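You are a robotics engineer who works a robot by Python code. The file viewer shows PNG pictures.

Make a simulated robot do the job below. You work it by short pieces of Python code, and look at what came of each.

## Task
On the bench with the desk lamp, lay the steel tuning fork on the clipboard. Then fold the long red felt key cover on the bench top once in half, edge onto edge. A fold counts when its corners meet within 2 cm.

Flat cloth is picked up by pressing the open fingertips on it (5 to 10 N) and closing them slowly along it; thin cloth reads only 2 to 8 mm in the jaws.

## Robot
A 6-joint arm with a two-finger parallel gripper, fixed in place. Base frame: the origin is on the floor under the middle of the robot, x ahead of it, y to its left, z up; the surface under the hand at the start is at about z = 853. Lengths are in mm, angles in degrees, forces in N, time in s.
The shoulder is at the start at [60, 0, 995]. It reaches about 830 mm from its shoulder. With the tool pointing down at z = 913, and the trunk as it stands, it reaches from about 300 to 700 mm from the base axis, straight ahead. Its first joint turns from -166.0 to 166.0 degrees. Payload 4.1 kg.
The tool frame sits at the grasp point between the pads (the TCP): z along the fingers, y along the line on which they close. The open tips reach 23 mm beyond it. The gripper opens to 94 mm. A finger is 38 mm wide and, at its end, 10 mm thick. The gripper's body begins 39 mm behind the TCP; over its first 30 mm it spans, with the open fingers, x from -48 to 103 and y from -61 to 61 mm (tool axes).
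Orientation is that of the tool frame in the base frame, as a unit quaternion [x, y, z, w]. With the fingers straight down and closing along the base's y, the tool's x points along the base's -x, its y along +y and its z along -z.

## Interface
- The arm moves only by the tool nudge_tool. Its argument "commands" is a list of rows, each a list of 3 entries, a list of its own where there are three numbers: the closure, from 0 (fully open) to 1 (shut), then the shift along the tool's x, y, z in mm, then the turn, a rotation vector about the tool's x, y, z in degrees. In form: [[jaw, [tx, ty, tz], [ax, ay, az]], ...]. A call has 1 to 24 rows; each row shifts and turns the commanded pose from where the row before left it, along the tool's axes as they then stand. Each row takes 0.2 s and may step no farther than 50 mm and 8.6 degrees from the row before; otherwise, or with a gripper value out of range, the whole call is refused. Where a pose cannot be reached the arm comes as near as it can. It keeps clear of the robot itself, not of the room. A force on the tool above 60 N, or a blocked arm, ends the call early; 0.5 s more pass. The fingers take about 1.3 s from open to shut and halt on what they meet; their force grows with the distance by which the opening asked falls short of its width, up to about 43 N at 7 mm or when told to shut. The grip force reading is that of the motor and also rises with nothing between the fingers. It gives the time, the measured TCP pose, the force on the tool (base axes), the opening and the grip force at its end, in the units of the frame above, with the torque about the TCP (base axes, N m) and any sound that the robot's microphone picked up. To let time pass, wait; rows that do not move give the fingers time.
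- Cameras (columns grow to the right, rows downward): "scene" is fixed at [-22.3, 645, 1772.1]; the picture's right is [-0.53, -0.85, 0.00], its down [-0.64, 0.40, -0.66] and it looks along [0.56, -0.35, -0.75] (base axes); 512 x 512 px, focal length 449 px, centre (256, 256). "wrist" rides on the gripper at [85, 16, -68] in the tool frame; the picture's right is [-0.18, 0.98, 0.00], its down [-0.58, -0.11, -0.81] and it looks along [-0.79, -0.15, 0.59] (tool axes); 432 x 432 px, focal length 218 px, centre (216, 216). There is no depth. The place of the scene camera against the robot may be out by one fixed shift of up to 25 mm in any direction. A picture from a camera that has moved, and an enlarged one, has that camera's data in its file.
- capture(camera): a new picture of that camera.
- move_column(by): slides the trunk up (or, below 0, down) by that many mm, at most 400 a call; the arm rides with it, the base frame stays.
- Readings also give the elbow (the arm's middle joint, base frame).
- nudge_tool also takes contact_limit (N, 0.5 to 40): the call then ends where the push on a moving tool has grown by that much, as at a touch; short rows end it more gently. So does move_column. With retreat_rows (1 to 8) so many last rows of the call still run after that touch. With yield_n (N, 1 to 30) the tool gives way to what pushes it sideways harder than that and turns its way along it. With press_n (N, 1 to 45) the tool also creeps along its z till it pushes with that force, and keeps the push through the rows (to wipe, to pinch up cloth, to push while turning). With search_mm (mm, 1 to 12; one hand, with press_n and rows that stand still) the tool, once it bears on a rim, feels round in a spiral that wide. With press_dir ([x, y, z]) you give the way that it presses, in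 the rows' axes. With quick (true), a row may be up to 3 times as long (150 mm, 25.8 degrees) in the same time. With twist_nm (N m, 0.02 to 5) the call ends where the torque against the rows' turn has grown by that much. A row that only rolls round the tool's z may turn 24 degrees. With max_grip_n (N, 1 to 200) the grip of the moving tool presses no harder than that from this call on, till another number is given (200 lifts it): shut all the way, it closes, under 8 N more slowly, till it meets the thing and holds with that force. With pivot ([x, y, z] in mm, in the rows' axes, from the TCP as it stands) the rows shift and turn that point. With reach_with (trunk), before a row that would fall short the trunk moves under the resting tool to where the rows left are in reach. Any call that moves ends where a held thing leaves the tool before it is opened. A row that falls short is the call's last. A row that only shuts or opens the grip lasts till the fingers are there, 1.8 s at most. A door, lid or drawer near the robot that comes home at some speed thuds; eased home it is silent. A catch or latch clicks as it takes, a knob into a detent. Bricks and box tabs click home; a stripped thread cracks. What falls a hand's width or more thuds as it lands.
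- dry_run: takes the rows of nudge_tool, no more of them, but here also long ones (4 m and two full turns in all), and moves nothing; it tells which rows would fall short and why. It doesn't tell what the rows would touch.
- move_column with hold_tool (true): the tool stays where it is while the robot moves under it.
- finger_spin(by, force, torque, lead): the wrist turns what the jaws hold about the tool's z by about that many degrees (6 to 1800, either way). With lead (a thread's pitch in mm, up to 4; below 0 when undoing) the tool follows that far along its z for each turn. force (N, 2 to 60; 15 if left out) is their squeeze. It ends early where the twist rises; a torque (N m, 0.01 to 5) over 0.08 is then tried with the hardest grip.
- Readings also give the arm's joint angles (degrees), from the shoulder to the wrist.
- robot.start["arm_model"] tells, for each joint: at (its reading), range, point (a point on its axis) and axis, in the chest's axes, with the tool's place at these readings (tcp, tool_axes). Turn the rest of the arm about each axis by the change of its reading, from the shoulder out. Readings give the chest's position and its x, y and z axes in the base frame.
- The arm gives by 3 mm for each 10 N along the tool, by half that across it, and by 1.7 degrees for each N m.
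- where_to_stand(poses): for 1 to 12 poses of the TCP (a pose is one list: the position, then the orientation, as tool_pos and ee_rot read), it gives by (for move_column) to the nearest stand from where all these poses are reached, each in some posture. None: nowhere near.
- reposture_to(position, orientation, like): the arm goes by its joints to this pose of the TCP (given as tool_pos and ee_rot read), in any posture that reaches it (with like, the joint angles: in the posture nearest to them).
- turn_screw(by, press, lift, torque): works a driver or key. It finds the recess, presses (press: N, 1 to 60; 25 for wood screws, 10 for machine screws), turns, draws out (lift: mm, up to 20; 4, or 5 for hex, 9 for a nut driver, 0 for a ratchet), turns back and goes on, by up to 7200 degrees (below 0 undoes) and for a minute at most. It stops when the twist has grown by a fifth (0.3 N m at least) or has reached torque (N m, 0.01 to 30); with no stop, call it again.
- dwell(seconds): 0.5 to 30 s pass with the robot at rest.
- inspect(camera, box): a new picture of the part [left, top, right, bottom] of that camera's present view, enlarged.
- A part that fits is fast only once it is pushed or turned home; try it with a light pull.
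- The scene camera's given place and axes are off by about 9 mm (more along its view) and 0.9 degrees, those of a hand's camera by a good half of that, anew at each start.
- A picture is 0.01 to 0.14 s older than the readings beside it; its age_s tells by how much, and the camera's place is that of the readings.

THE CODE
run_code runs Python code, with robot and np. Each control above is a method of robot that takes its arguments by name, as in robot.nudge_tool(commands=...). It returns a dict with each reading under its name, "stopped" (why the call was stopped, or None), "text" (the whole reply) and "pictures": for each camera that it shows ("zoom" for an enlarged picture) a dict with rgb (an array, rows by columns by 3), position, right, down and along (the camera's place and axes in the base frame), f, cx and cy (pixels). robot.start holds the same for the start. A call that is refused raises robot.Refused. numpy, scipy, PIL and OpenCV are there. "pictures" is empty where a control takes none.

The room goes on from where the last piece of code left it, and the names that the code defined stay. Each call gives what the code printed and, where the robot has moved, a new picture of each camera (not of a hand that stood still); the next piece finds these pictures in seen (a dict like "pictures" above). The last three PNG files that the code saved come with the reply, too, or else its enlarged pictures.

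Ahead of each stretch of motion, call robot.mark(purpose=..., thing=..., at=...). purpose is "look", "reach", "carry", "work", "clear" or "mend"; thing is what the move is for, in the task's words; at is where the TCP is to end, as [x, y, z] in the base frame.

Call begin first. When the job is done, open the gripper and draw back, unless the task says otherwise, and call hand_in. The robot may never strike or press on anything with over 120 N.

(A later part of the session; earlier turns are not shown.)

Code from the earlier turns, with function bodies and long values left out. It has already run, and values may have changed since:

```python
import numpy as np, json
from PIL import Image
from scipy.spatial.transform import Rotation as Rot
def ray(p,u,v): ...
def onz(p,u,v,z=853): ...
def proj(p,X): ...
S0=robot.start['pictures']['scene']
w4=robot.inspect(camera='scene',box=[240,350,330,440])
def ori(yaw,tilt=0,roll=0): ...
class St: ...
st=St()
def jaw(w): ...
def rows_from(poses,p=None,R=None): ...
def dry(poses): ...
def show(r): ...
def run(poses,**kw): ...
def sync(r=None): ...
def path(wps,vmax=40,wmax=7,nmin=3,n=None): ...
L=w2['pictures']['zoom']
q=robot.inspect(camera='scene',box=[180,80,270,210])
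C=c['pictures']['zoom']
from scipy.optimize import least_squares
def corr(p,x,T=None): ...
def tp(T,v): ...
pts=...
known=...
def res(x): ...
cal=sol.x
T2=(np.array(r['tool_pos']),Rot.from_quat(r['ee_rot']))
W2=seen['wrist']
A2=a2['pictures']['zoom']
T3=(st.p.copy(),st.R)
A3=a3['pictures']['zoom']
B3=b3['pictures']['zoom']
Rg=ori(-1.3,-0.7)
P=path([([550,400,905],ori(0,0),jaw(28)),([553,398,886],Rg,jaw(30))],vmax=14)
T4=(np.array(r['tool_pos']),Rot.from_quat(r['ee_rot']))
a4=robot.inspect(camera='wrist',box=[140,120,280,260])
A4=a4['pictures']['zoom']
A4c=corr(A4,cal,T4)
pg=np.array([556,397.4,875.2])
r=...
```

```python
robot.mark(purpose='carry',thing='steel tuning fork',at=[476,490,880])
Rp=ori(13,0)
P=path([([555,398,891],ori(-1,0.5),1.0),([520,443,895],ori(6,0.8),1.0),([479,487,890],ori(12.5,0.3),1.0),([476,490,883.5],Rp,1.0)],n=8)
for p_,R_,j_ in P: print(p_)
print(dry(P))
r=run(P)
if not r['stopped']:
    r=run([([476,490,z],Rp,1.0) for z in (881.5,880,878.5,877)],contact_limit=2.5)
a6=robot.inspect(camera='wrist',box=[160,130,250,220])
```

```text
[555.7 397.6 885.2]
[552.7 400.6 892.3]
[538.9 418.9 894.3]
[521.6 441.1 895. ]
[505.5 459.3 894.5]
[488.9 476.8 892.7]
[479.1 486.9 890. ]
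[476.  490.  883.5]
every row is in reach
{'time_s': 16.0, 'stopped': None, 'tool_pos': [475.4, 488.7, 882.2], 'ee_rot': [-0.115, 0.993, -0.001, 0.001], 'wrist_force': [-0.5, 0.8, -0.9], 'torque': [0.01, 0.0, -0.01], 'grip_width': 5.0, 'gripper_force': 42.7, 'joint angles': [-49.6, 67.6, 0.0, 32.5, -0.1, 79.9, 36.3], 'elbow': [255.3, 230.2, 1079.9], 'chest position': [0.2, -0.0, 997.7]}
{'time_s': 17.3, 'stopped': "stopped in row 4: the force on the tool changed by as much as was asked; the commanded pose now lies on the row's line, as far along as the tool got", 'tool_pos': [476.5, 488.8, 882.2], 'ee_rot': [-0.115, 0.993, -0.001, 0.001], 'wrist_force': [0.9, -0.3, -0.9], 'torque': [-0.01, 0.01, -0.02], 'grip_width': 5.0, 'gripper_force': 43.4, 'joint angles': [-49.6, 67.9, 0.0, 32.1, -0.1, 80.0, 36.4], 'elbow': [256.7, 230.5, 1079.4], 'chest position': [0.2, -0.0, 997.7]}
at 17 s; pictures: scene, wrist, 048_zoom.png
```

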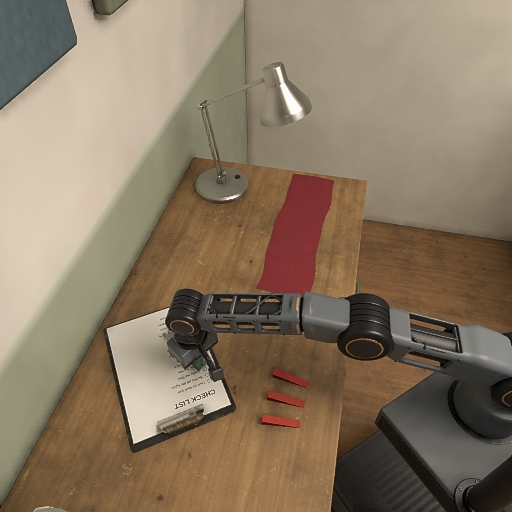

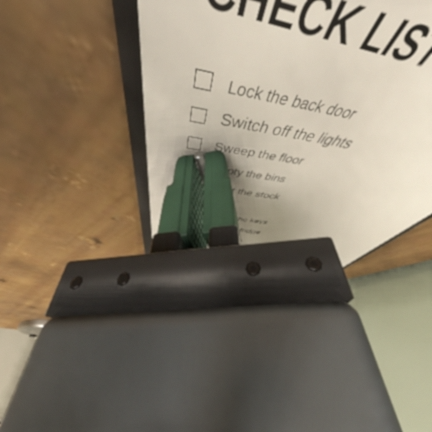

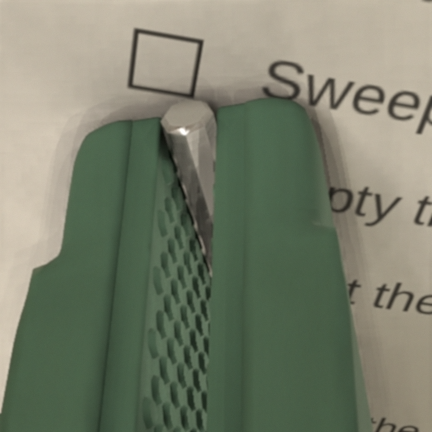

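```python
sync(r)
f1=robot.inspect(camera='scene',box=[235,165,365,295]);F1=f1['pictures']['zoom']
f2=robot.inspect(camera='scene',box=[250,225,335,310]);F2=f2['pictures']['zoom']
f3=robot.inspect(camera='scene',box=[265,160,350,245]);F3=f3['pictures']['zoom']
```

```text
at 17 s; pictures: 050_zoom.png, 051_zoom.png, 052_zoom.png
```

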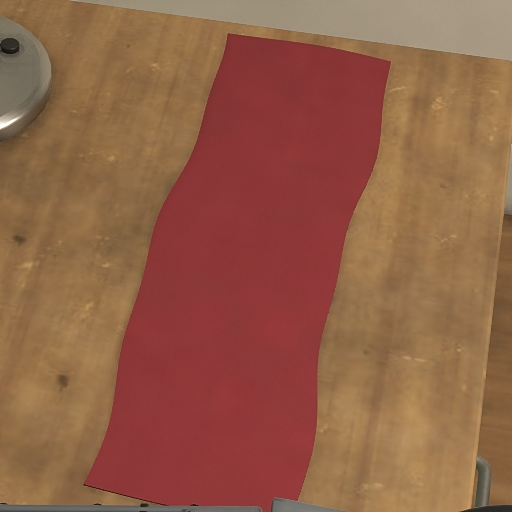

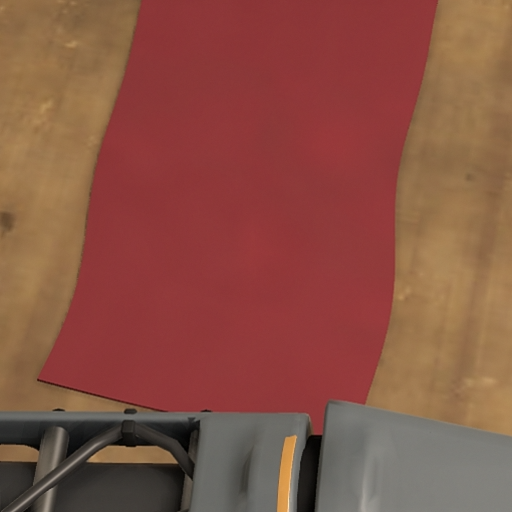

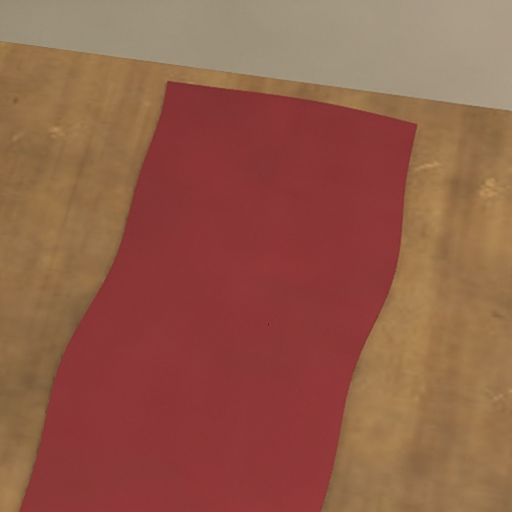

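```python
pts['end'][1].append((A2,T2,191,70,3)); pts['yoke'][1].append((A2,T2,243,227,3))
pts['end']=(2.7,pts['end'][1]);pts['yoke']=(2.7,pts['yoke'][1]);pts['tine']=(2.7,pts['tine'][1])
pts['fa'][1].append((W2,T2,84,143,1))
pts['end2']=(2.7,[(A3,T3,162,60,3),(A4,T4,178,95,3),(B3,None,289,356,4)])
names=list(pts)
known+=[(A2,T2,tp(T2,[19,18.8,23]),295,69,4),(A2,T2,tp(T2,[19,-18.8,23]),77,104,4),(A2,T2,tp(T2,[-19,-18.8,23]),139,232,4)]
def res(x):
    e=list(x[0:3]/16)+list(x[3:6]/0.6)+list(x[6:9]/3.5)+list(x[9:12]/0.35)+[(x[12]-853)/0.4]
    for i,nm in enumerate(names):
        h,obs=pts[nm]; X=np.array([x[13+2*i],x[14+2*i],x[12]+h])
        for p,T,u,v,s in obs: e+=list((proj(corr(p,x,T),X)-[u,v])/s)
    for p,T,X,u,v,s in known: e+=list((proj(corr(p,x,T),X)-[u,v])/s)
    return np.array(e)
x0=np.r_[cal[:13],np.tile([600,300],len(names))].astype(float)
sol=least_squares(res,x0); cal=sol.x
print(np.round(cal[:13],2).tolist()); print(dict(zip(names,cal[13:].reshape(-1,2)))); print(np.abs(sol.fun).max(),np.sqrt((sol.fun**2).mean()))
def sc(p,u,v,z=854): return onz(corr(p,cal),u,v,z)
FA=sc(F2,38,380);FB=sc(C,269,492);FC=sc(F3,168,81);FD=sc(F3,417,124)
e1=sc(C,482,57,853);e2=sc(C,432,510,853);e3=sc(S0,332,505,853)
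print('felt',FA,FB,FC,FD,'bench',e1,e2,e3)
es=(e1-e3)[:2];es/=np.linalg.norm(es);en=np.array([-es[1],es[0]])
print('s dir',np.degrees(np.arctan2(es[1],es[0])))
def sn(X): d=np.array(X[:2])-[60,0]; return np.array([d@es,d@en])
def xyz(s,n,z): return np.r_[np.array([60,0])+s*es+n*en,z]
for nm,X in dict(FA=FA,FB=FB,FC=FC,FD=FD,e1=e1,e2=e2,e3=e3).items(): print(nm,sn(X))
WG=w4['pictures']['zoom']
for uv,z in (((198,104),868),((391,183),854),((381,217),853),((186,154),853)): print('wedge',sn(sc(WG,*uv,z)))
Lc=corr(L,cal); base=onz(Lc,132,366,873); print('lamp base',base,sn(base))
Qc=corr(q['pictures']['zoom'],cal)
for (p1,p2,z) in (((155,107),(181,84),1130),((229,385),(254,364),910)):
    d=onz(Qc,*p2,z)-onz(Qc,*p1,z); print('hinge az',np.degrees(np.arctan2(d[1],d[0]))-90+360)
for az in (195,205,215,225):
    a=np.radians(az); n=np.array([-np.sin(a),np.cos(a),0])
    o,d=ray(Lc,296,193); sb=o+d*((base-o)@n)/(d@n); print(az,sb,sn(sb))
```

```text
[-5.45, -11.25, 10.26, 0.02, -1.0, 0.25, 4.44, 6.99, -4.19, -0.26, -0.27, -0.37, 852.67]
{'end': array([616.6, 314.9]), 'yoke': array([660.6, 306.2]), 'tine': array([746.4, 281.3]), 'fa': array([591.2, 260.6]), 'fb': array([487.3, 166.7]), 'paper': array([644.7, 427. ]), 'end2': array([537.9, 397.5])}
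1.9978183758179846 0.7649711321986419
felt [590.5 260.  854. ] [487.8 166.5 854. ] [935.7 -97.6 854. ] [ 832.2 -189.9  854. ] bench [ 776.1 -280.5  853. ] [415.8  79.7 853. ] [ 83.9 409.  853. ]
s dir -44.889366268032816
FA [192.3 558.6]
FB [185.6 419.9]
FC [689.3 548.9]
FD [681.1 410.4]
e1 [705.2 306.7]
e2 [195.8 307.6]
e3 [-271.7  306.7]
wedge [-30.  464.4]
wedge [-39.2 385.4]
wedge [-53.5 387.1]
wedge [-44.4 465.9]
lamp base [998.2 137.7 873. ] [567.5 759.7]
hinge az 211.15686082345312
hinge az 203.35111341847943
195 [ 754.7   72.4 1213.1] [441.  541.6]
205 [ 795.5   43.2 1183.4] [490.6 549.6]
215 [ 828.9   19.2 1159.1] [531.2 556.2]
225 [ 858.5   -2.  1137.6] [567.1 562.1]
at 17 s; pictures: none, as the robot has not moved
```

```python
robot.mark(purpose='clear',thing='steel tuning fork',at=[478,482,925])
p0=st.p+[0,0,-1.2]
r=run([(p0,st.R,1.0),(p0,st.R,jaw(30))])
Rf=ori(43.3,0)
pin=xyz(218,489,876.5); print(pin)
robot.mark(purpose='reach',thing='long red felt key cover',at=[float(x) for x in pin])
P=path([([477,486,912],ori(13.5,0),jaw(32)),([505,390,945],ori(24,0),jaw(38)),(xyz(200,490,925),ori(41.5,0),jaw(40)),(xyz(217,489,900),Rf,jaw(40))],vmax=38)
print(len(P),dry(P))
r=run(P)
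T6=(np.array(r['tool_pos']),Rot.from_quat(r['ee_rot']))
k=robot.inspect(camera='scene',box=[100,290,240,430])
a6=robot.capture(camera='wrist');W6=a6['pictures']['wrist']
```

```text
{'time_s': 18.3, 'stopped': None, 'tool_pos': [474.4, 489.4, 880.5], 'ee_rot': [-0.115, 0.993, -0.001, 0.002], 'wrist_force': [0.4, 0.2, -0.8], 'torque': [0.01, 0.02, 0.0], 'grip_width': 30.0, 'gripper_force': 0.1, 'joint angles': [-49.7, 68.0, 0.0, 32.0, -0.1, 80.0, 36.4], 'elbow': [255.7, 228.9, 1078.9], 'chest position': [0.1, -0.1, 997.7]}
[559.6 192.6 876.5]
12 every row is in reach
{'time_s': 21.4, 'stopped': None, 'tool_pos': [558.0, 192.0, 899.4], 'ee_rot': [-0.37, 0.929, 0.002, -0.004], 'wrist_force': [-0.6, 0.8, -1.3], 'torque': [0.0, 0.01, 0.01], 'grip_width': 40.0, 'gripper_force': 0.1, 'joint angles': [-21.0, 39.5, 0.0, 81.0, 0.2, 59.9, -22.6], 'elbow': [271.9, 80.5, 1212.3], 'chest position': [0.1, -0.2, 997.7]}
at 21 s; pictures: scene, wrist, 056_zoom.png
```

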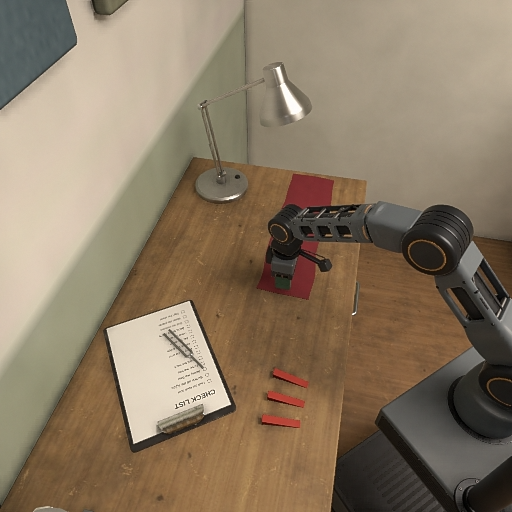

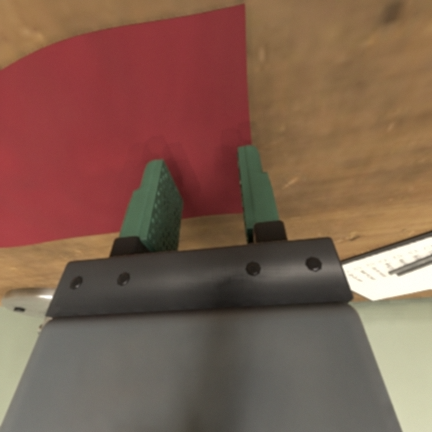

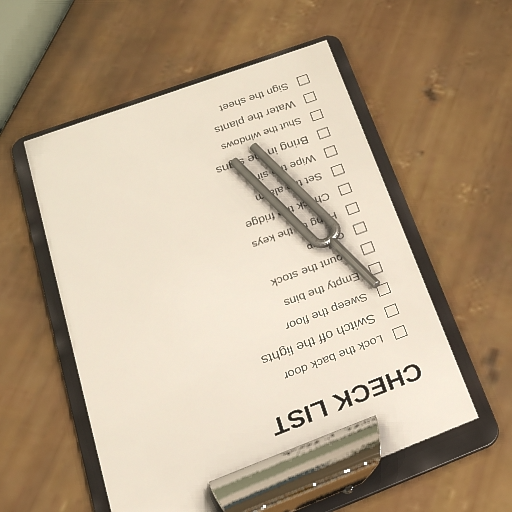

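```python
import cv2
def redmask(rgb):
    x=rgb.astype(float); return ((x[...,0]>1.85*x[...,1])&(x[...,0]>45)&(x[...,2]>0.8*x[...,1])).astype(np.uint8)
def outline(p,T=None,z=854):
    m=redmask(p['rgb']); m=cv2.morphologyEx(m,cv2.MORPH_OPEN,np.ones((2,2),np.uint8))
    cs,_=cv2.findContours(m,cv2.RETR_EXTERNAL,cv2.CHAIN_APPROX_NONE); c=max(cs,key=cv2.contourArea)[:,0,:]
    pc=corr(p,cal,T); return c,np.array([onz(pc,u,v,z) for u,v in c])
W6c=corr(W6,cal,T6)
m=redmask(W6['rgb'])
for v in (8,20,40,60,80,100,120,140):
    u=np.where(m[v])[0].max()+1; X=onz(W6c,u,v+.5,854); print(v,u,sn(X),T6[1].inv().apply(X-T6[0]))
for u in (190,210,235):
    v=np.where(m[:,u])[0].max()+1; X=onz(W6c,u+.5,v,854); print('far side',sn(X),T6[1].inv().apply(X-T6[0]))
for u in (20,60,100,150,190,210,235,243):
    v=np.where(m[:,u])[0].min(); X=onz(W6c,u+.5,v,854); print('near side',sn(X),T6[1].inv().apply(X-T6[0]))
print(sn(T6[0]))
a7=robot.inspect(camera='wrist',box=[0,0,260,260])
k2=robot.inspect(camera='scene',box=[245,235,330,320])
```

```text
8 245 [183.1 421.1] [67.1 32.  46. ]
20 245 [183.5 424.7] [63.4 31.7 46. ]
40 245 [184.1 431.4] [56.8 31.2 45.9]
60 246 [184.4 439. ] [49.2 31.1 45.9]
80 247 [184.8 447.6] [40.6 31.1 45.9]
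100 248 [185.2 457.4] [30.7 31.  45.8]
120 249 [185.6 468.8] [19.3 30.8 45.7]
140 251 [185.5 482.3] [ 5.9 31.3 45.6]
far side [246.1 551.1] [-64.7 -27.2  44.8]
far side [227.2 550.6] [-63.7  -8.3  45. ]
far side [205.  554.1] [-66.5  13.9  45.1]
near side [285.5 416.8] [ 68.4 -70.5  45.3]
near side [262.6 414.8] [ 71.  -47.7  45.5]
near side [243.4 415.1] [ 71.3 -28.5  45.6]
near side [221.7 417.1] [69.9 -6.7 45.8]
near side [205.  418.8] [68.8 10.  45.9]
near side [196.7 419. ] [68.8 18.3 45.9]
near side [186.7 419.6] [68.5 28.3 46. ]
near side [183.6 420. ] [68.2 31.5 46. ]
[217.3 487.5]
at 21 s; pictures: 059_zoom.png, 060_zoom.png
```

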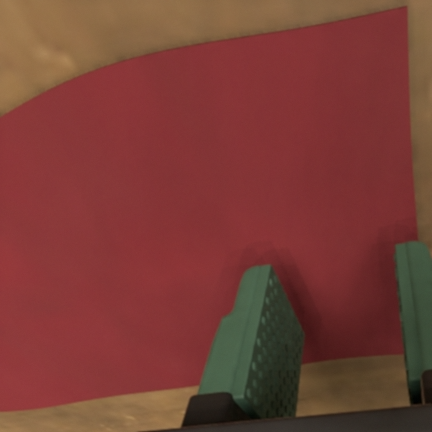

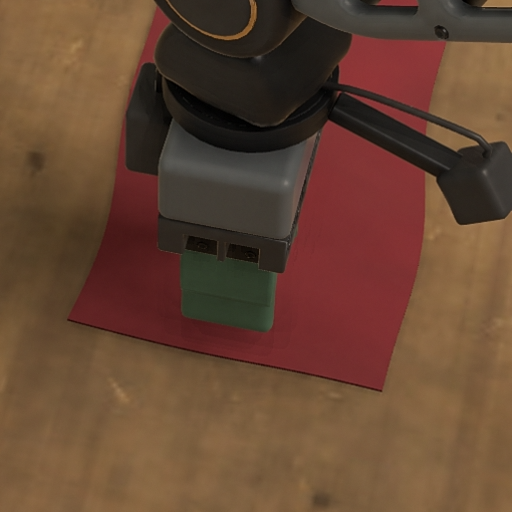

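```python
robot.mark(purpose='reach',thing='long red felt key cover',at=[float(x) for x in xyz(215,489.5,877)])
pc=xyz(215,489.5,879)
r=run(path([(pc,Rf,jaw(40))],n=4))
robot.mark(purpose='work',thing='long red felt key cover',at=[float(x) for x in xyz(215,489.5,877)])
r=run([(pc,Rf,jaw(40))]*4+[(pc,Rf,jaw(w_)) for w_ in (36,32,28,24,20,16,12,8,4)]+[(pc,Rf,1.0)]*2,press_n=7)
print(r['text'])
a8=robot.inspect(camera='wrist',box=[100,60,300,260])
k3=robot.inspect(camera='scene',box=[245,235,330,320])
```

```text
{'time_s': 22.5, 'stopped': None, 'tool_pos': [556.5, 197.1, 878.6], 'ee_rot': [-0.371, 0.929, 0.001, -0.004], 'wrist_force': [-0.6, 0.4, -0.3], 'torque': [-0.04, 0.01, 0.0], 'grip_width': 40.0, 'gripper_force': 0.0, 'joint angles': [-21.5, 41.3, 0.0, 81.7, 0.2, 57.4, -22.1], 'elbow': [277.7, 85.0, 1207.6], 'chest position': [0.1, -0.1, 997.7]}
{'time_s': 27.6, 'stopped': 'stopped in row 13: the held thing left the tool; the commanded pose is now the measured one', 'tool_pos': [556.2, 196.0, 879.7], 'ee_rot': [-0.369, 0.929, 0.001, 0.0], 'wrist_force': [-0.6, 0.7, 0.6], 'torque': [0.01, -0.03, -0.02], 'grip_width': 4.1, 'gripper_force': 0.0, 'joint angles': [-21.5, 41.0, 0.0, 82.0, 0.2, 57.0, -21.8], 'elbow': [274.0, 85.1, 1207.1], 'chest position': [0.1, -0.2, 997.6]}
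time_s: 27.6
tool_pos: [556.2, 196.0, 879.7]
ee_rot: [-0.369, 0.929, 0.001, 0.0]
wrist_force: [-0.6, 0.7, 0.6]
mean force: [-0.44, -0.46, 6.8]
torque: [0.01, -0.03, -0.02]
grip_width: 4.1
gripper_force: 0.0
joint angles: [-21.5, 41.0, 0.0, 82.0, 0.2, 57.0, -21.8]
elbow: [274.0, 85.1, 1207.1]
joints allow a turn about the tool's z of: [190.0, -150.0]
trunk travel left (down, up): [-425.0, 165.0]
chest position: [0.1, -0.2, 997.6]
chest axes: [[1.0, 0.0, 0.0], [0.0, 1.0, -0.0001], [0.0, 0.0001, 1.0]]
stopped in row 13: the held thing left the tool; the commanded pose is now the measured one
at 28 s; pictures: scene, wrist, 063_zoom.png, 064_zoom.png
```

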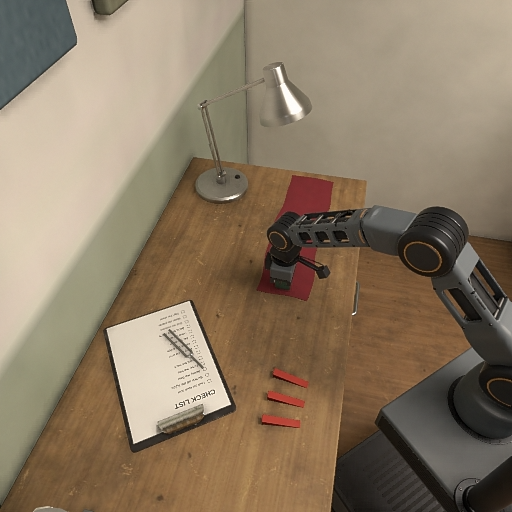

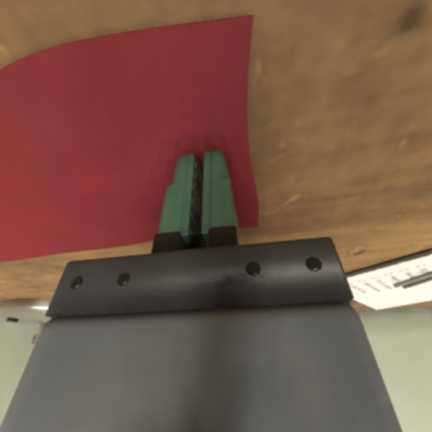

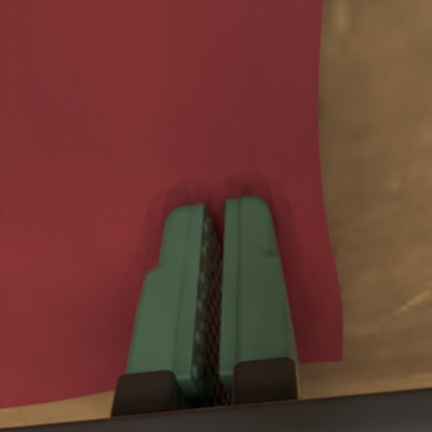

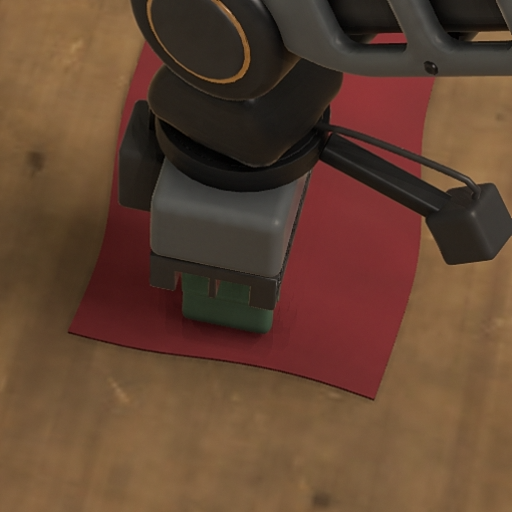

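```python
sync(r); st.j=jaw(4)
T7=(st.p.copy(),st.R)
W7=seen['wrist'];W7c=corr(W7,cal,T7)
m=redmask(W7['rgb'])
for v in (18,40,60,80,100,120,140,160,180,200,220):
    u=np.where(m[v])[0].max()+1; X=onz(W7c,u,v+.5,854.5); print(v,u,sn(X),T7[1].inv().apply(X-T7[0]))
a9=robot.inspect(camera='wrist',box=[160,125,240,205])
rgb=a9['pictures']['zoom']['rgb'].astype(float)
Image.fromarray(np.clip(rgb*2,0,255).astype(np.uint8)).resize((800,800),Image.BICUBIC).save('p1.png')
rgb=a8['pictures']['zoom']['rgb'].astype(float)[...,0]
Image.fromarray(np.clip((rgb-80)*4,0,255).astype(np.uint8)).resize((800,800),Image.BICUBIC).save('p2.png')
rgb=k3['pictures']['zoom']['rgb'].astype(float)[...,0]
Image.fromarray(np.clip((rgb-80)*3,0,255).astype(np.uint8)).resize((800,800),Image.BICUBIC).save('p3.png')
```

```text
18 253 [178.7 422.7] [67.4 32.4 25.2]
40 251 [179.9 428.6] [61.5 31.4 25.2]
60 249 [181.2 434.7] [55.3 30.3 25.2]
80 248 [182.2 441.8] [48.3 29.5 25.2]
100 247 [183.4 449.8] [40.2 28.5 25.2]
120 247 [184.3 459.2] [30.7 27.9 25.2]
140 248 [184.9 470.4] [19.6 27.7 25.2]
160 251 [184.5 483.8] [ 6.1 28.5 25.2]
180 254 [183.9 500.1] [-10.1  29.6  25.3]
200 258 [182.6 520.3] [-30.2  31.5  25.3]
220 258 [184. 545.] [-55.   30.9  25.3]
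at 28 s; pictures: p1.png, p2.png, p3.png
```

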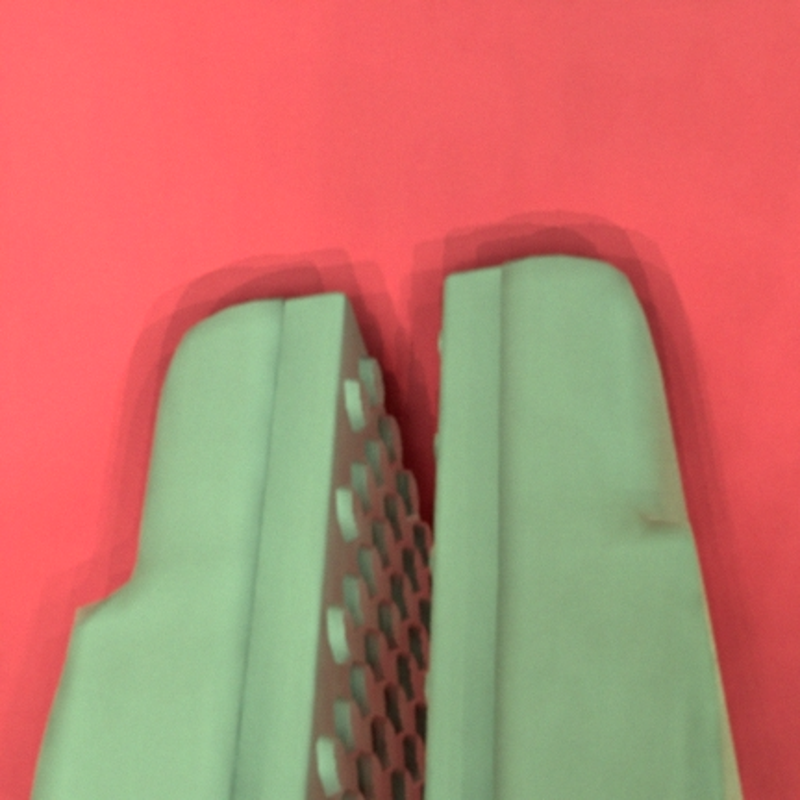

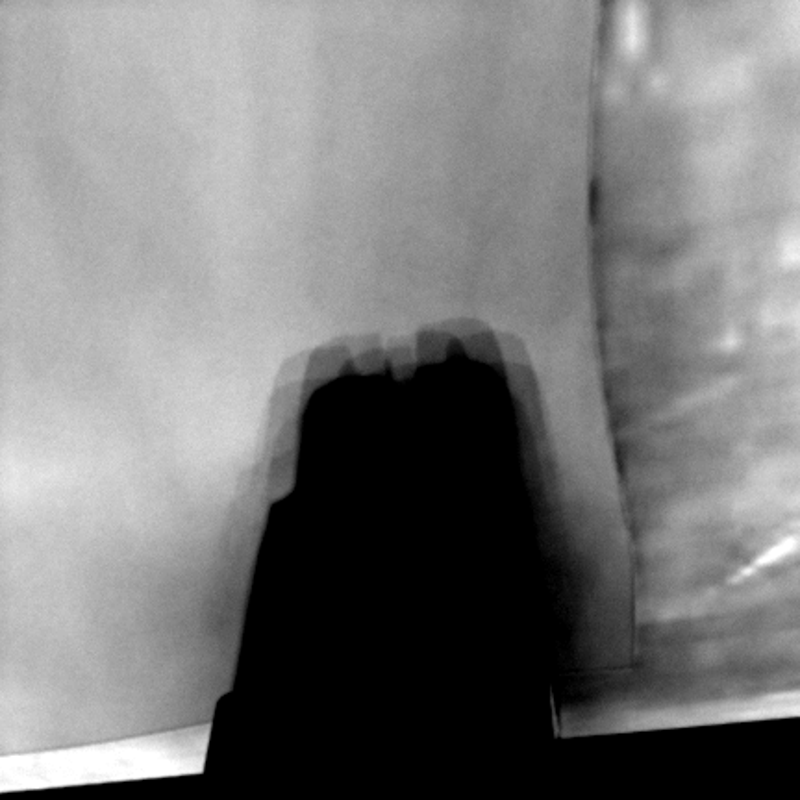

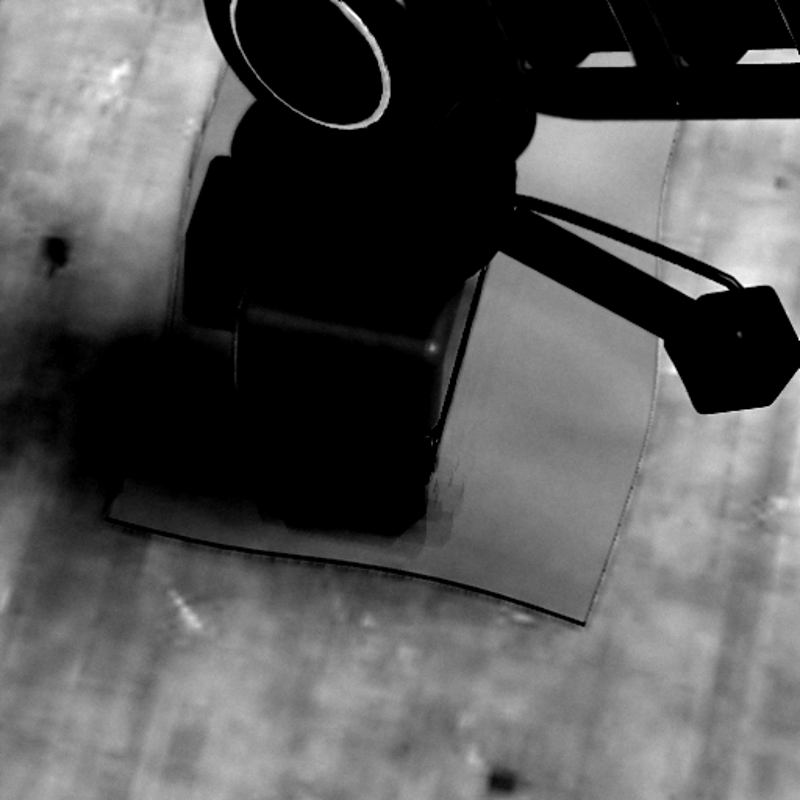

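```python
f4=robot.inspect(camera='scene',box=[265,160,350,245]);F4=f4['pictures']['zoom']
def plot(items,fn,srange=(-80,720),nrange=(280,620),k=1.6):
    Wd=int((srange[1]-srange[0])*k);H=int((nrange[1]-nrange[0])*k)
    im=np.full((H,Wd,3),255,np.uint8)
    for s in range(int(np.ceil(srange[0]/50))*50,srange[1],50):
        x=int((s-srange[0])*k); cv2.line(im,(x,0),(x,H),(225,225,225),1); cv2.putText(im,str(s),(x+2,12),0,0.4,(0,0,0),1)
    for n in range(int(np.ceil(nrange[0]/50))*50,nrange[1],50):
        y=int((nrange[1]-n)*k); cv2.line(im,(0,y),(Wd,y),(225,225,225),1); cv2.putText(im,str(n),(2,y-2),0,0.4,(0,0,0),1)
    for X,col in items:
        for x in X:
            s,n=sn(x); cv2.circle(im,(int((s-srange[0])*k),int((nrange[1]-n)*k)),1,col,-1)
    Image.fromarray(im).save(fn)
K2=k2['pictures']['zoom'];K3=k3['pictures']['zoom']
plot([(outline(F1)[1],(0,0,255)),(outline(K2)[1],(0,0,255)),(outline(F4)[1],(255,0,0)),(outline(K3)[1],(255,0,0))],'o1.png',srange=(150,720),nrange=(380,590),k=2.4)
```

```text
at 28 s; pictures: o1.png
```

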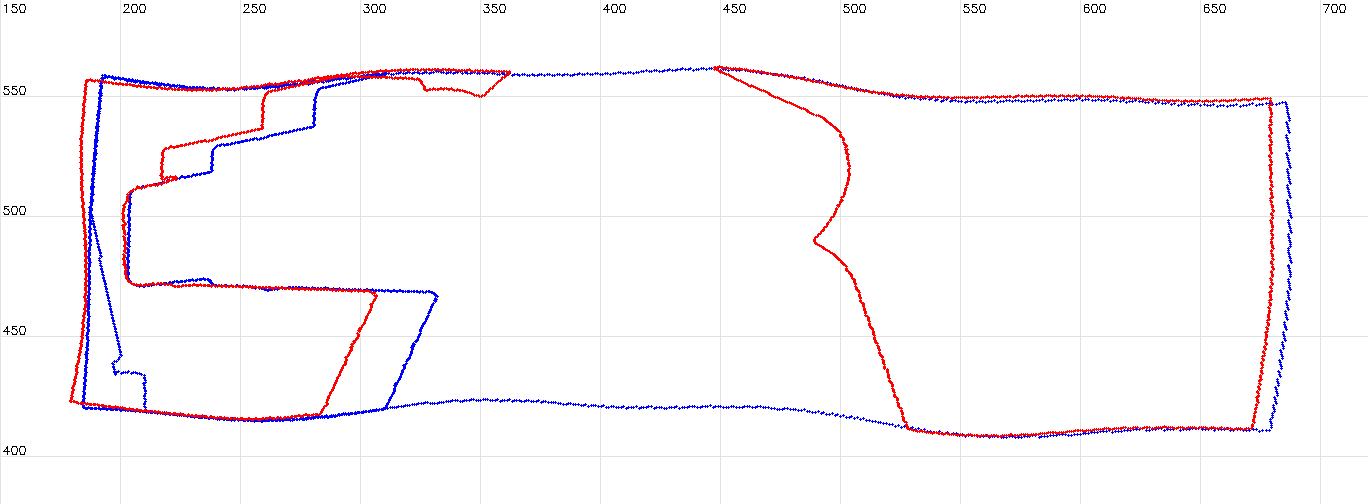

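```python
def trace(box,axis,pick):
    z=robot.inspect(camera='wrist',box=box)['pictures']['zoom']; x=z['rgb'].astype(float)
    x=cv2.GaussianBlur(x,(0,0),1.2)
    f=x[...,1]/(x[...,0]+1); zc=corr(z,cal,T7); out=[]
    F=f if axis==0 else f.T
    for i in range(2,F.shape[0]-2,2):
        row=F[i]; idx=np.where((row[:-1]-0.56)*(row[1:]-0.56)<0)[0]
        if len(idx)==0: continue
        j=idx[pick]; t=j+(0.56-row[j])/(row[j+1]-row[j])+.5
        u,v=(t,i+.5) if axis==0 else (i+.5,t)
        out.append(sn(onz(zc,u,v,854.5)))
    return np.array(out)
E1=np.vstack([trace([0,0,130,130],1,0),trace([120,0,250,130],1,0)])
E2=np.vstack([trace([200,18,300,118],0,-1),trace([238,118,348,228],0,-1)])
im=np.full((700,1300,3),255,np.uint8)
for s,n in E1: cv2.circle(im,(int((s-170)*9),int(300-(n-412)*20)),1,(255,0,0),-1)
for s,n in E2: cv2.circle(im,(int((n-415)*8.5),int(650-(s-176)*25)),1,(0,0,255),-1)
for s in range(170,310,10): cv2.putText(im,str(s),(int((s-170)*9),15),0,0.4,(0,0,0),1)
for n in range(420,565,10): cv2.putText(im,str(n),(int((n-415)*8.5),690),0,0.4,(0,0,0),1)
Image.fromarray(im).save('e1.png')
```

```text
at 28 s; pictures: e1.png
```

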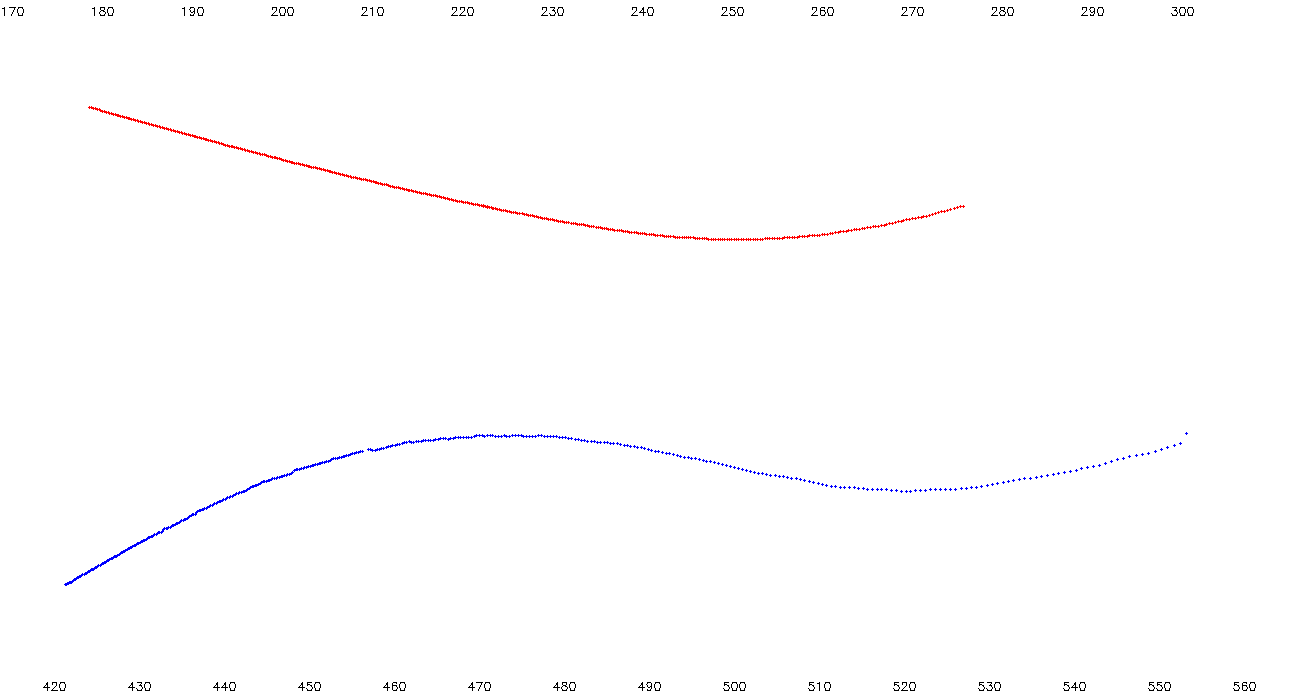

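```python
def fit(t,y,h):
    t=t-t.min(); ks=np.arange(0,t.max()-3,h)
    A_=np.c_[np.ones_like(t),t,np.array([np.clip(t-k,0,None)**3 for k in ks]).T/1e4]
    c=np.linalg.lstsq(A_,y,rcond=None)[0]; return np.sqrt(np.mean((A_@c-y)**2)),len(ks)
for h in (17,20,22.6,25,27,30,32,34,36,38,41,45,50,55,62,68):
    print(h,'side %.4f (%d)'%fit(E1[:,0],E1[:,1],h),'end %.4f (%d)'%fit(E2[:-2,1],E2[:-2,0],h))
# long edges from the scene picture taken before the pinch
x=cv2.GaussianBlur(F1['rgb'].astype(float),(0,0),1.0); f=x[...,1]/(x[...,0]+1); F1c=corr(F1,cal)
Ls=[];Rs=[]
for v in range(38,484):
    row=f[v]; idx=np.where((row[:-1]-0.54)*(row[1:]-0.54)<0)[0]
    if len(idx)<2: continue
    for j,o in ((idx[0],Ls),(idx[-1],Rs)):
        if o is Rs and v<66: continue
        o.append(sn(onz(F1c,j+(0.54-row[j])/(row[j+1]-row[j])+.5,v+.5,854)))
Ls=np.array(Ls);Rs=np.array(Rs)
def fit2(E,s0,s1,N):
    t=E[:,0]-s0; ks=np.arange(N)*(s1-s0)/N
    A_=np.c_[np.ones_like(t),t,np.array([np.clip(t-k,0,None)**3 for k in ks]).T/1e4]
    c=np.linalg.lstsq(A_,E[:,1],rcond=None)[0]; return np.sqrt(np.mean((A_@c-E[:,1])**2))
for N in range(7,26): print(N,'%.1f'%(496/N),'%.3f %.3f'%(fit2(Ls,192.3,689.3,N),fit2(Rs,185.6,681.1,N)))
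```

```text
17 side 0.0072 (6) end 0.0191 (8)
20 side 0.0096 (5) end 0.0199 (7)
22.6 side 0.0078 (5) end 0.0195 (6)
25 side 0.0100 (4) end 0.0251 (6)
27 side 0.0174 (4) end 0.0354 (5)
30 side 0.0270 (4) end 0.0357 (5)
32 side 0.0306 (3) end 0.0317 (4)
34 side 0.0291 (3) end 0.0351 (4)
36 side 0.0267 (3) end 0.0453 (4)
38 side 0.0236 (3) end 0.0560 (4)
41 side 0.0189 (3) end 0.0662 (4)
45 side 0.0191 (3) end 0.0695 (3)
50 side 0.0299 (2) end 0.0906 (3)
55 side 0.0382 (2) end 0.1458 (3)
62 side 0.0526 (2) end 0.2568 (3)
68 side 0.0656 (2) end 0.3480 (2)
7 70.9 0.636 0.481
8 62.0 0.338 0.364
9 55.1 0.187 0.171
10 49.6 0.121 0.111
11 45.1 0.073 0.072
12 41.3 0.061 0.055
13 38.2 0.058 0.050
14 35.4 0.051 0.045
15 33.1 0.048 0.048
16 31.0 0.050 0.043
17 29.2 0.046 0.045
18 27.6 0.045 0.045
19 26.1 0.046 0.043
20 24.8 0.044 0.042
21 23.6 0.044 0.043
22 22.5 0.043 0.042
23 21.6 0.044 0.040
24 20.7 0.043 0.042
25 19.8 0.043 0.040
at 28 s; pictures: none, as the robot has not moved
```

```python
Es=[trace([x0,0,x0+72,72],1,0) for x0 in (0,45,90,135,178)]
im=np.full((900,1300,3),255,np.uint8)
from scipy.signal import savgol_filter
for E,col in zip(Es,[(255,0,0),(0,160,0),(0,0,255),(200,0,200),(0,150,150)]):
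    o=np.argsort(E[:,0]);E=E[o]; t=np.arange(E[0,0],E[-1,0],0.1); y=np.interp(t,E[:,0],E[:,1])
    d=savgol_filter(y,25,1,deriv=1,delta=0.1)
    for a_,b_ in zip(t,d): cv2.circle(im,(int((a_-172)*12),int(450-b_*2600)),1,col,-1)
for s in range(180,280,5): cv2.putText(im,str(s),(int((s-172)*12),15),0,0.4,(0,0,0),1)
Image.fromarray(im).save('e2.png')
```

```text
at 28 s; pictures: e2.png
```

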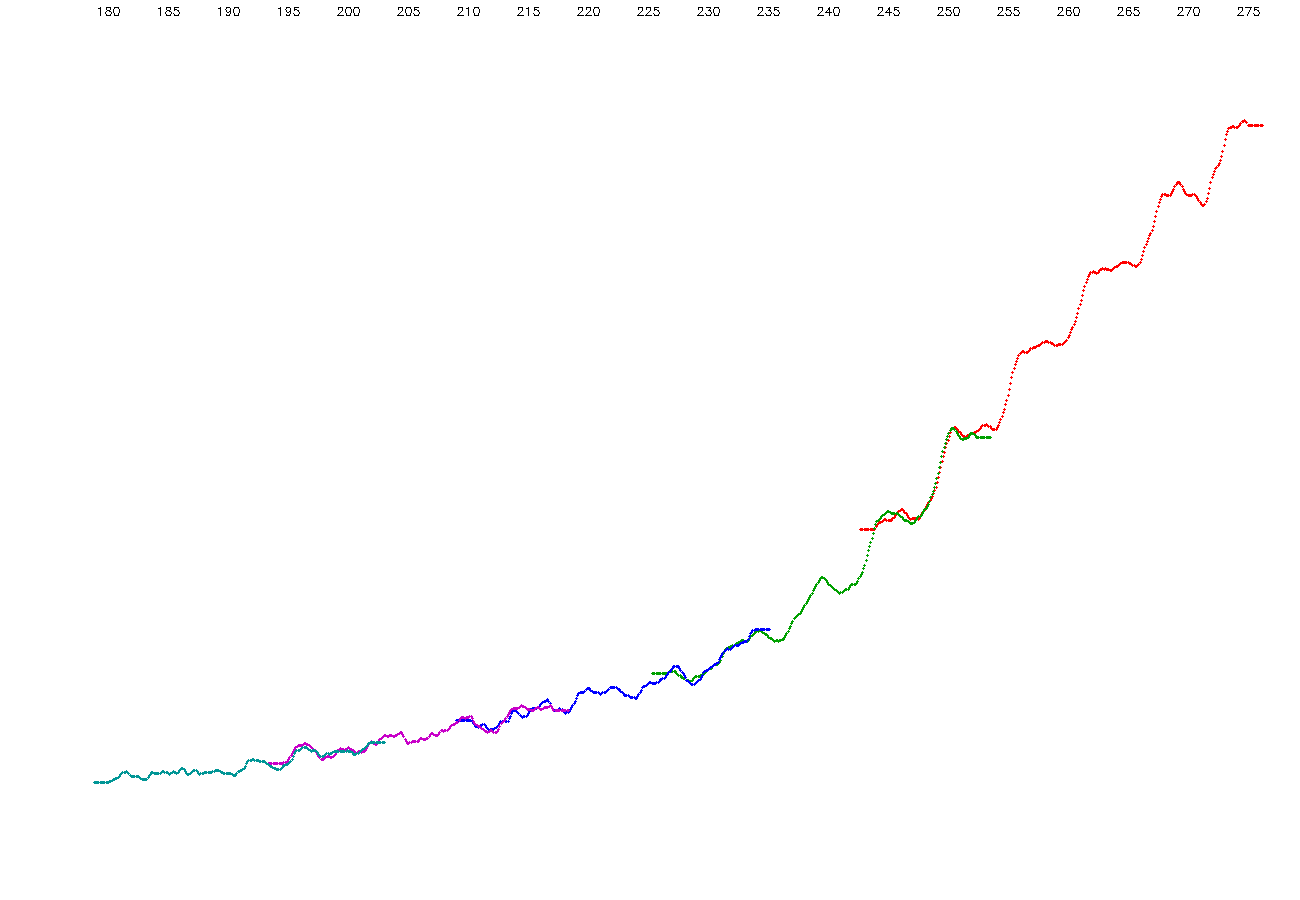

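```python
robot.mark(purpose='mend',thing='long red felt key cover',at=[float(x) for x in xyz(221,489.5,877)])
r=run([(xyz(215,489.5,886),Rf,jaw(8)),(xyz(218,489.5,888),Rf,jaw(36)),(xyz(221,489.5,887),Rf,jaw(64)),(xyz(221,489.5,885),Rf,jaw(64))])
T8=(np.array(r['tool_pos']),Rot.from_quat(r['ee_rot']))
W8=robot.capture(camera='wrist')['pictures']['wrist'];W8c=corr(W8,cal,T8)
m=redmask(W8['rgb'])
for v in (20,40,60,80,100,120,140,160,180,200,220):
    if m[v].any():
        u=np.where(m[v])[0].max()+1; X=onz(W8c,u,v+.5,854.5); print(v,u,sn(X),T8[1].inv().apply(X-T8[0]))
print(sn(T8[0]))
k4=robot.inspect(camera='scene',box=[245,235,330,320])
```

```text
{'time_s': 28.9, 'stopped': None, 'tool_pos': [563.1, 190.3, 883.6], 'ee_rot': [-0.37, 0.929, 0.001, 0.0], 'wrist_force': [0.8, -0.1, -0.1], 'torque': [-0.02, 0.02, 0.0], 'grip_width': 63.8, 'gripper_force': 0.1, 'joint angles': [-20.7, 41.3, 0.0, 80.7, 0.2, 58.1, -22.6], 'elbow': [278.6, 80.3, 1206.1], 'chest position': [0.2, -0.2, 997.7]}
20 273 [179.3 426.4] [64.7 40.9 29.1]
40 270 [180.4 432. ] [59.1 40.  29.1]
60 267 [181.7 438.4] [52.7 38.9 29.1]
80 265 [182.7 445.7] [45.3 38.1 29.1]
100 264 [183.4 454.2] [36.9 37.6 29.1]
120 263 [184.2 464. ] [27.  37.1 29.1]
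140 263 [184.6 475.6] [15.4 37.  29.2]
160 260 [186.9 488.9] [ 2.  35.1 29.2]
180 260 [187.7 505.5] [-14.6  34.8  29.2]
200 262 [187.3 526.2] [-35.2  35.9  29.2]
220 265 [185.9 552.4] [-61.4  38.   29.2]
[222.1 489.9]
at 29 s; pictures: scene, wrist, 079_zoom.png
```

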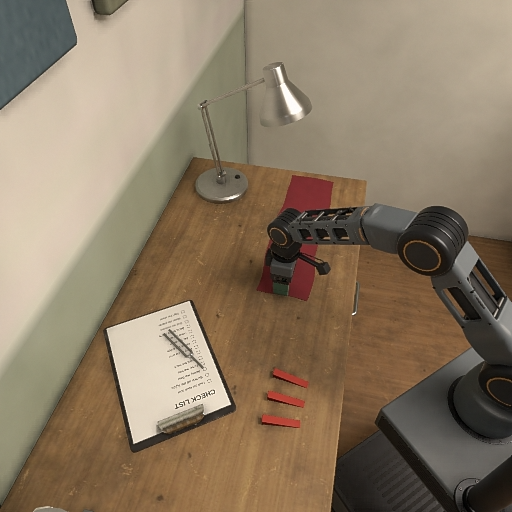

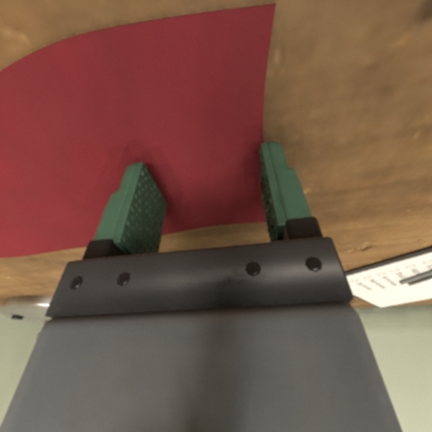

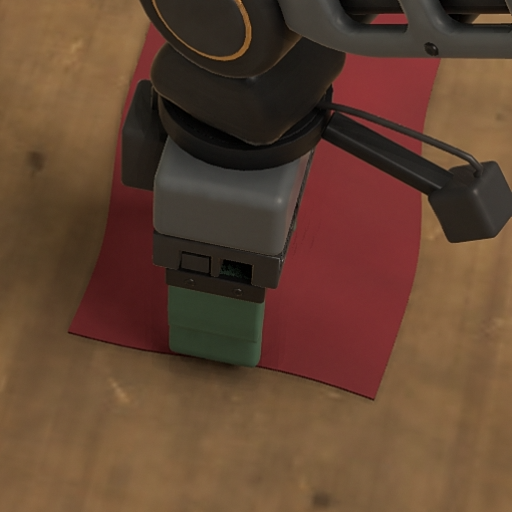

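```python
pc=xyz(222,489.5,879.5)
robot.mark(purpose='work',thing='long red felt key cover',at=[float(x) for x in xyz(222,489.5,877)])
r=run([(xyz(221.6,489.5,881.5),Rf,jaw(64)),(pc,Rf,jaw(64))]+[(pc,Rf,jaw(64))]*3+[(pc,Rf,jaw(w_)) for w_ in (60,56,52,48,44,40,36)],press_n=8)
print(r['text'])
a10=robot.inspect(camera='wrist',box=[100,60,300,260])
k5=robot.inspect(camera='scene',box=[245,235,330,320])
```

```text
{'time_s': 31.8, 'stopped': None, 'tool_pos': [562.8, 191.3, 878.1], 'ee_rot': [-0.37, 0.929, 0.0, 0.003], 'wrist_force': [1.2, 1.2, 6.9], 'torque': [0.02, 0.06, 0.03], 'grip_width': 35.6, 'gripper_force': 1.5, 'joint angles': [-20.7, 41.8, 0.0, 81.1, 0.1, 56.9, -22.7], 'elbow': [280.6, 81.3, 1204.9], 'chest position': [-0.3, -0.2, 997.7]}
time_s: 31.8
tool_pos: [562.8, 191.3, 878.1]
ee_rot: [-0.37, 0.929, 0.0, 0.003]
wrist_force: [1.2, 1.2, 6.9]
mean force: [-0.19, 0.8, 8.41]
torque: [0.02, 0.06, 0.03]
grip_width: 35.6
gripper_force: 1.5
joint angles: [-20.7, 41.8, 0.0, 81.1, 0.1, 56.9, -22.7]
elbow: [280.6, 81.3, 1204.9]
joints allow a turn about the tool's z of: [190.0, -150.0]
trunk travel left (down, up): [-425.0, 165.0]
chest position: [-0.3, -0.2, 997.7]
chest axes: [[1.0, 0.0, 0.0004], [0.0, 1.0, 0.0], [-0.0004, 0.0, 1.0]]
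at 32 s; pictures: scene, wrist, 082_zoom.png, 083_zoom.png
```

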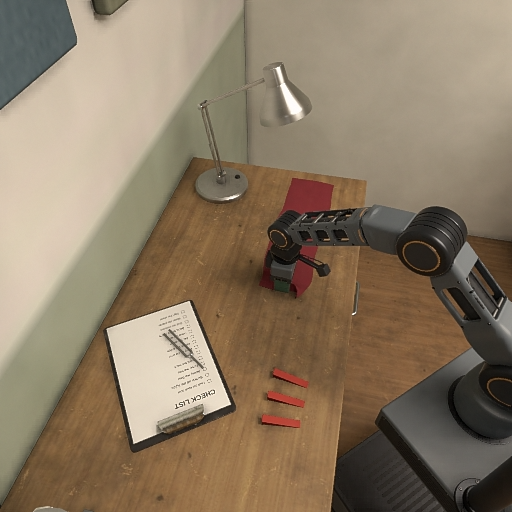

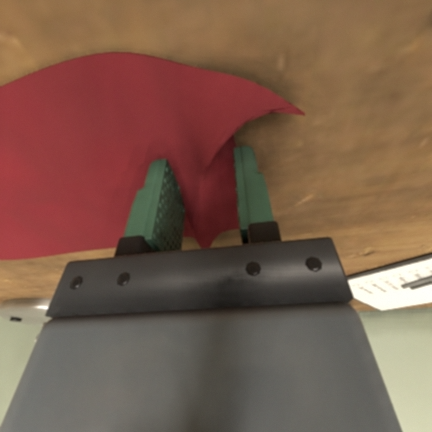

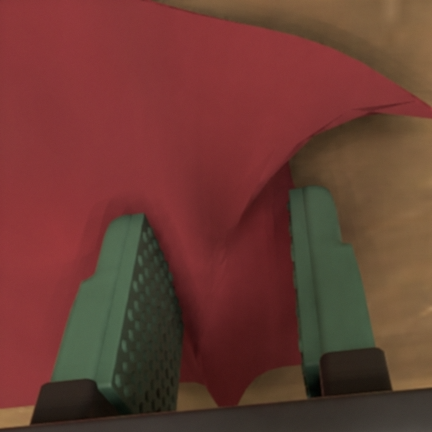

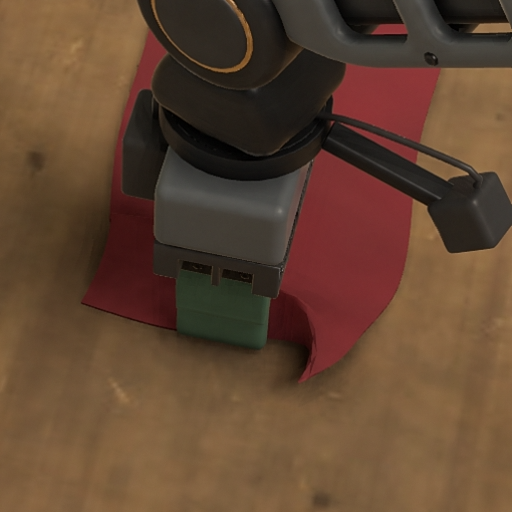

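```python
r=run([(pc,Rf,jaw(w_)) for w_ in (32,28,24,20,16,12,7)]+[(pc,Rf,1.0)]*2,press_n=8)
print(r['text'])
a11=robot.inspect(camera='wrist',box=[100,60,300,260])
k6=robot.inspect(camera='scene',box=[245,235,330,320])
```

```text
{'time_s': 35.4, 'stopped': None, 'tool_pos': [563.8, 190.9, 878.3], 'ee_rot': [-0.368, 0.93, -0.001, 0.002], 'wrist_force': [0.7, 0.5, 8.0], 'torque': [0.03, 0.02, -0.03], 'grip_width': 2.5, 'gripper_force': 35.6, 'joint angles': [-20.7, 41.9, 0.0, 80.8, -0.1, 57.2, -22.4], 'elbow': [281.9, 82.9, 1200.3], 'chest position': [-0.3, -0.3, 997.8]}
time_s: 35.4
tool_pos: [563.8, 190.9, 878.3]
ee_rot: [-0.368, 0.93, -0.001, 0.002]
wrist_force: [0.7, 0.5, 8.0]
mean force: [-0.25, 0.3, 7.69]
torque: [0.03, 0.02, -0.03]
grip_width: 2.5
gripper_force: 35.6
joint angles: [-20.7, 41.9, 0.0, 80.8, -0.1, 57.2, -22.4]
elbow: [281.9, 82.9, 1200.3]
joints allow a turn about the tool's z of: [190.0, -150.0]
trunk travel left (down, up): [-425.0, 165.0]
chest position: [-0.3, -0.3, 997.8]
chest axes: [[1.0, 0.0001, 0.0004], [-0.0001, 1.0, 0.0], [-0.0004, 0.0, 1.0]]
at 35 s; pictures: scene, wrist, 086_zoom.png, 087_zoom.png
```

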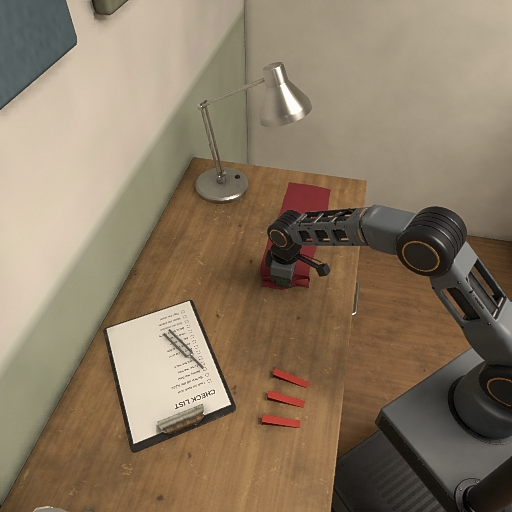

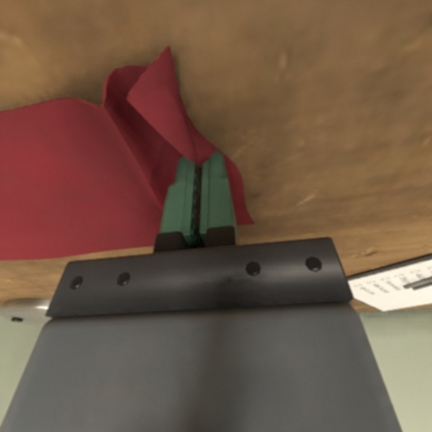

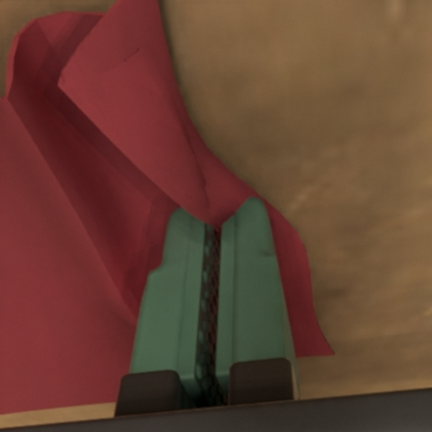

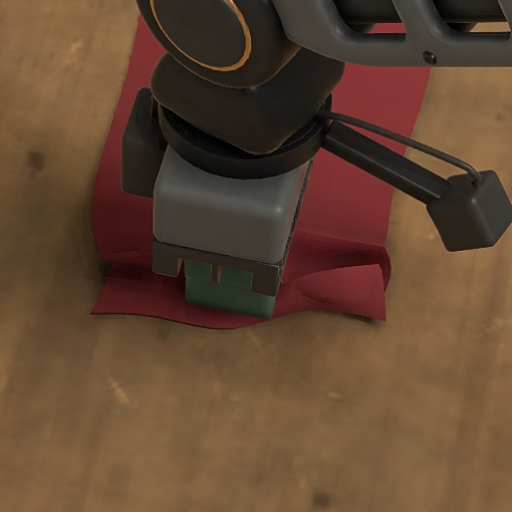

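```python
sync(r); st.R=Rf
robot.mark(purpose='work',thing='long red felt key cover',at=[float(x) for x in xyz(45,480,915)])
P=path([(xyz(214,489,893),Rf,1.0),(xyz(150,486,908),Rf,1.0),(xyz(45,480,915),Rf,1.0)],vmax=20)
print(len(P),dry(P))
r=run(P)
T9=(np.array(r['tool_pos']),Rot.from_quat(r['ee_rot']))
f5=robot.inspect(camera='scene',box=[215,205,375,365]);F5=f5['pictures']['zoom']
k7=robot.inspect(camera='scene',box=[230,295,320,385])
```

```text
12 every row is in reach
{'time_s': 38.4, 'stopped': None, 'tool_pos': [430.8, 308.7, 910.8], 'ee_rot': [-0.367, 0.93, -0.002, -0.002], 'wrist_force': [0.0, 0.2, -0.2], 'torque': [0.0, 0.03, -0.01], 'grip_width': 2.5, 'gripper_force': 35.4, 'joint angles': [-39.8, 29.8, 0.0, 95.4, -0.1, 55.0, -3.3], 'elbow': [204.8, 117.5, 1246.0], 'chest position': [0.1, -0.2, 997.7]}
at 38 s; pictures: scene, wrist, 091_zoom.png, 092_zoom.png
```

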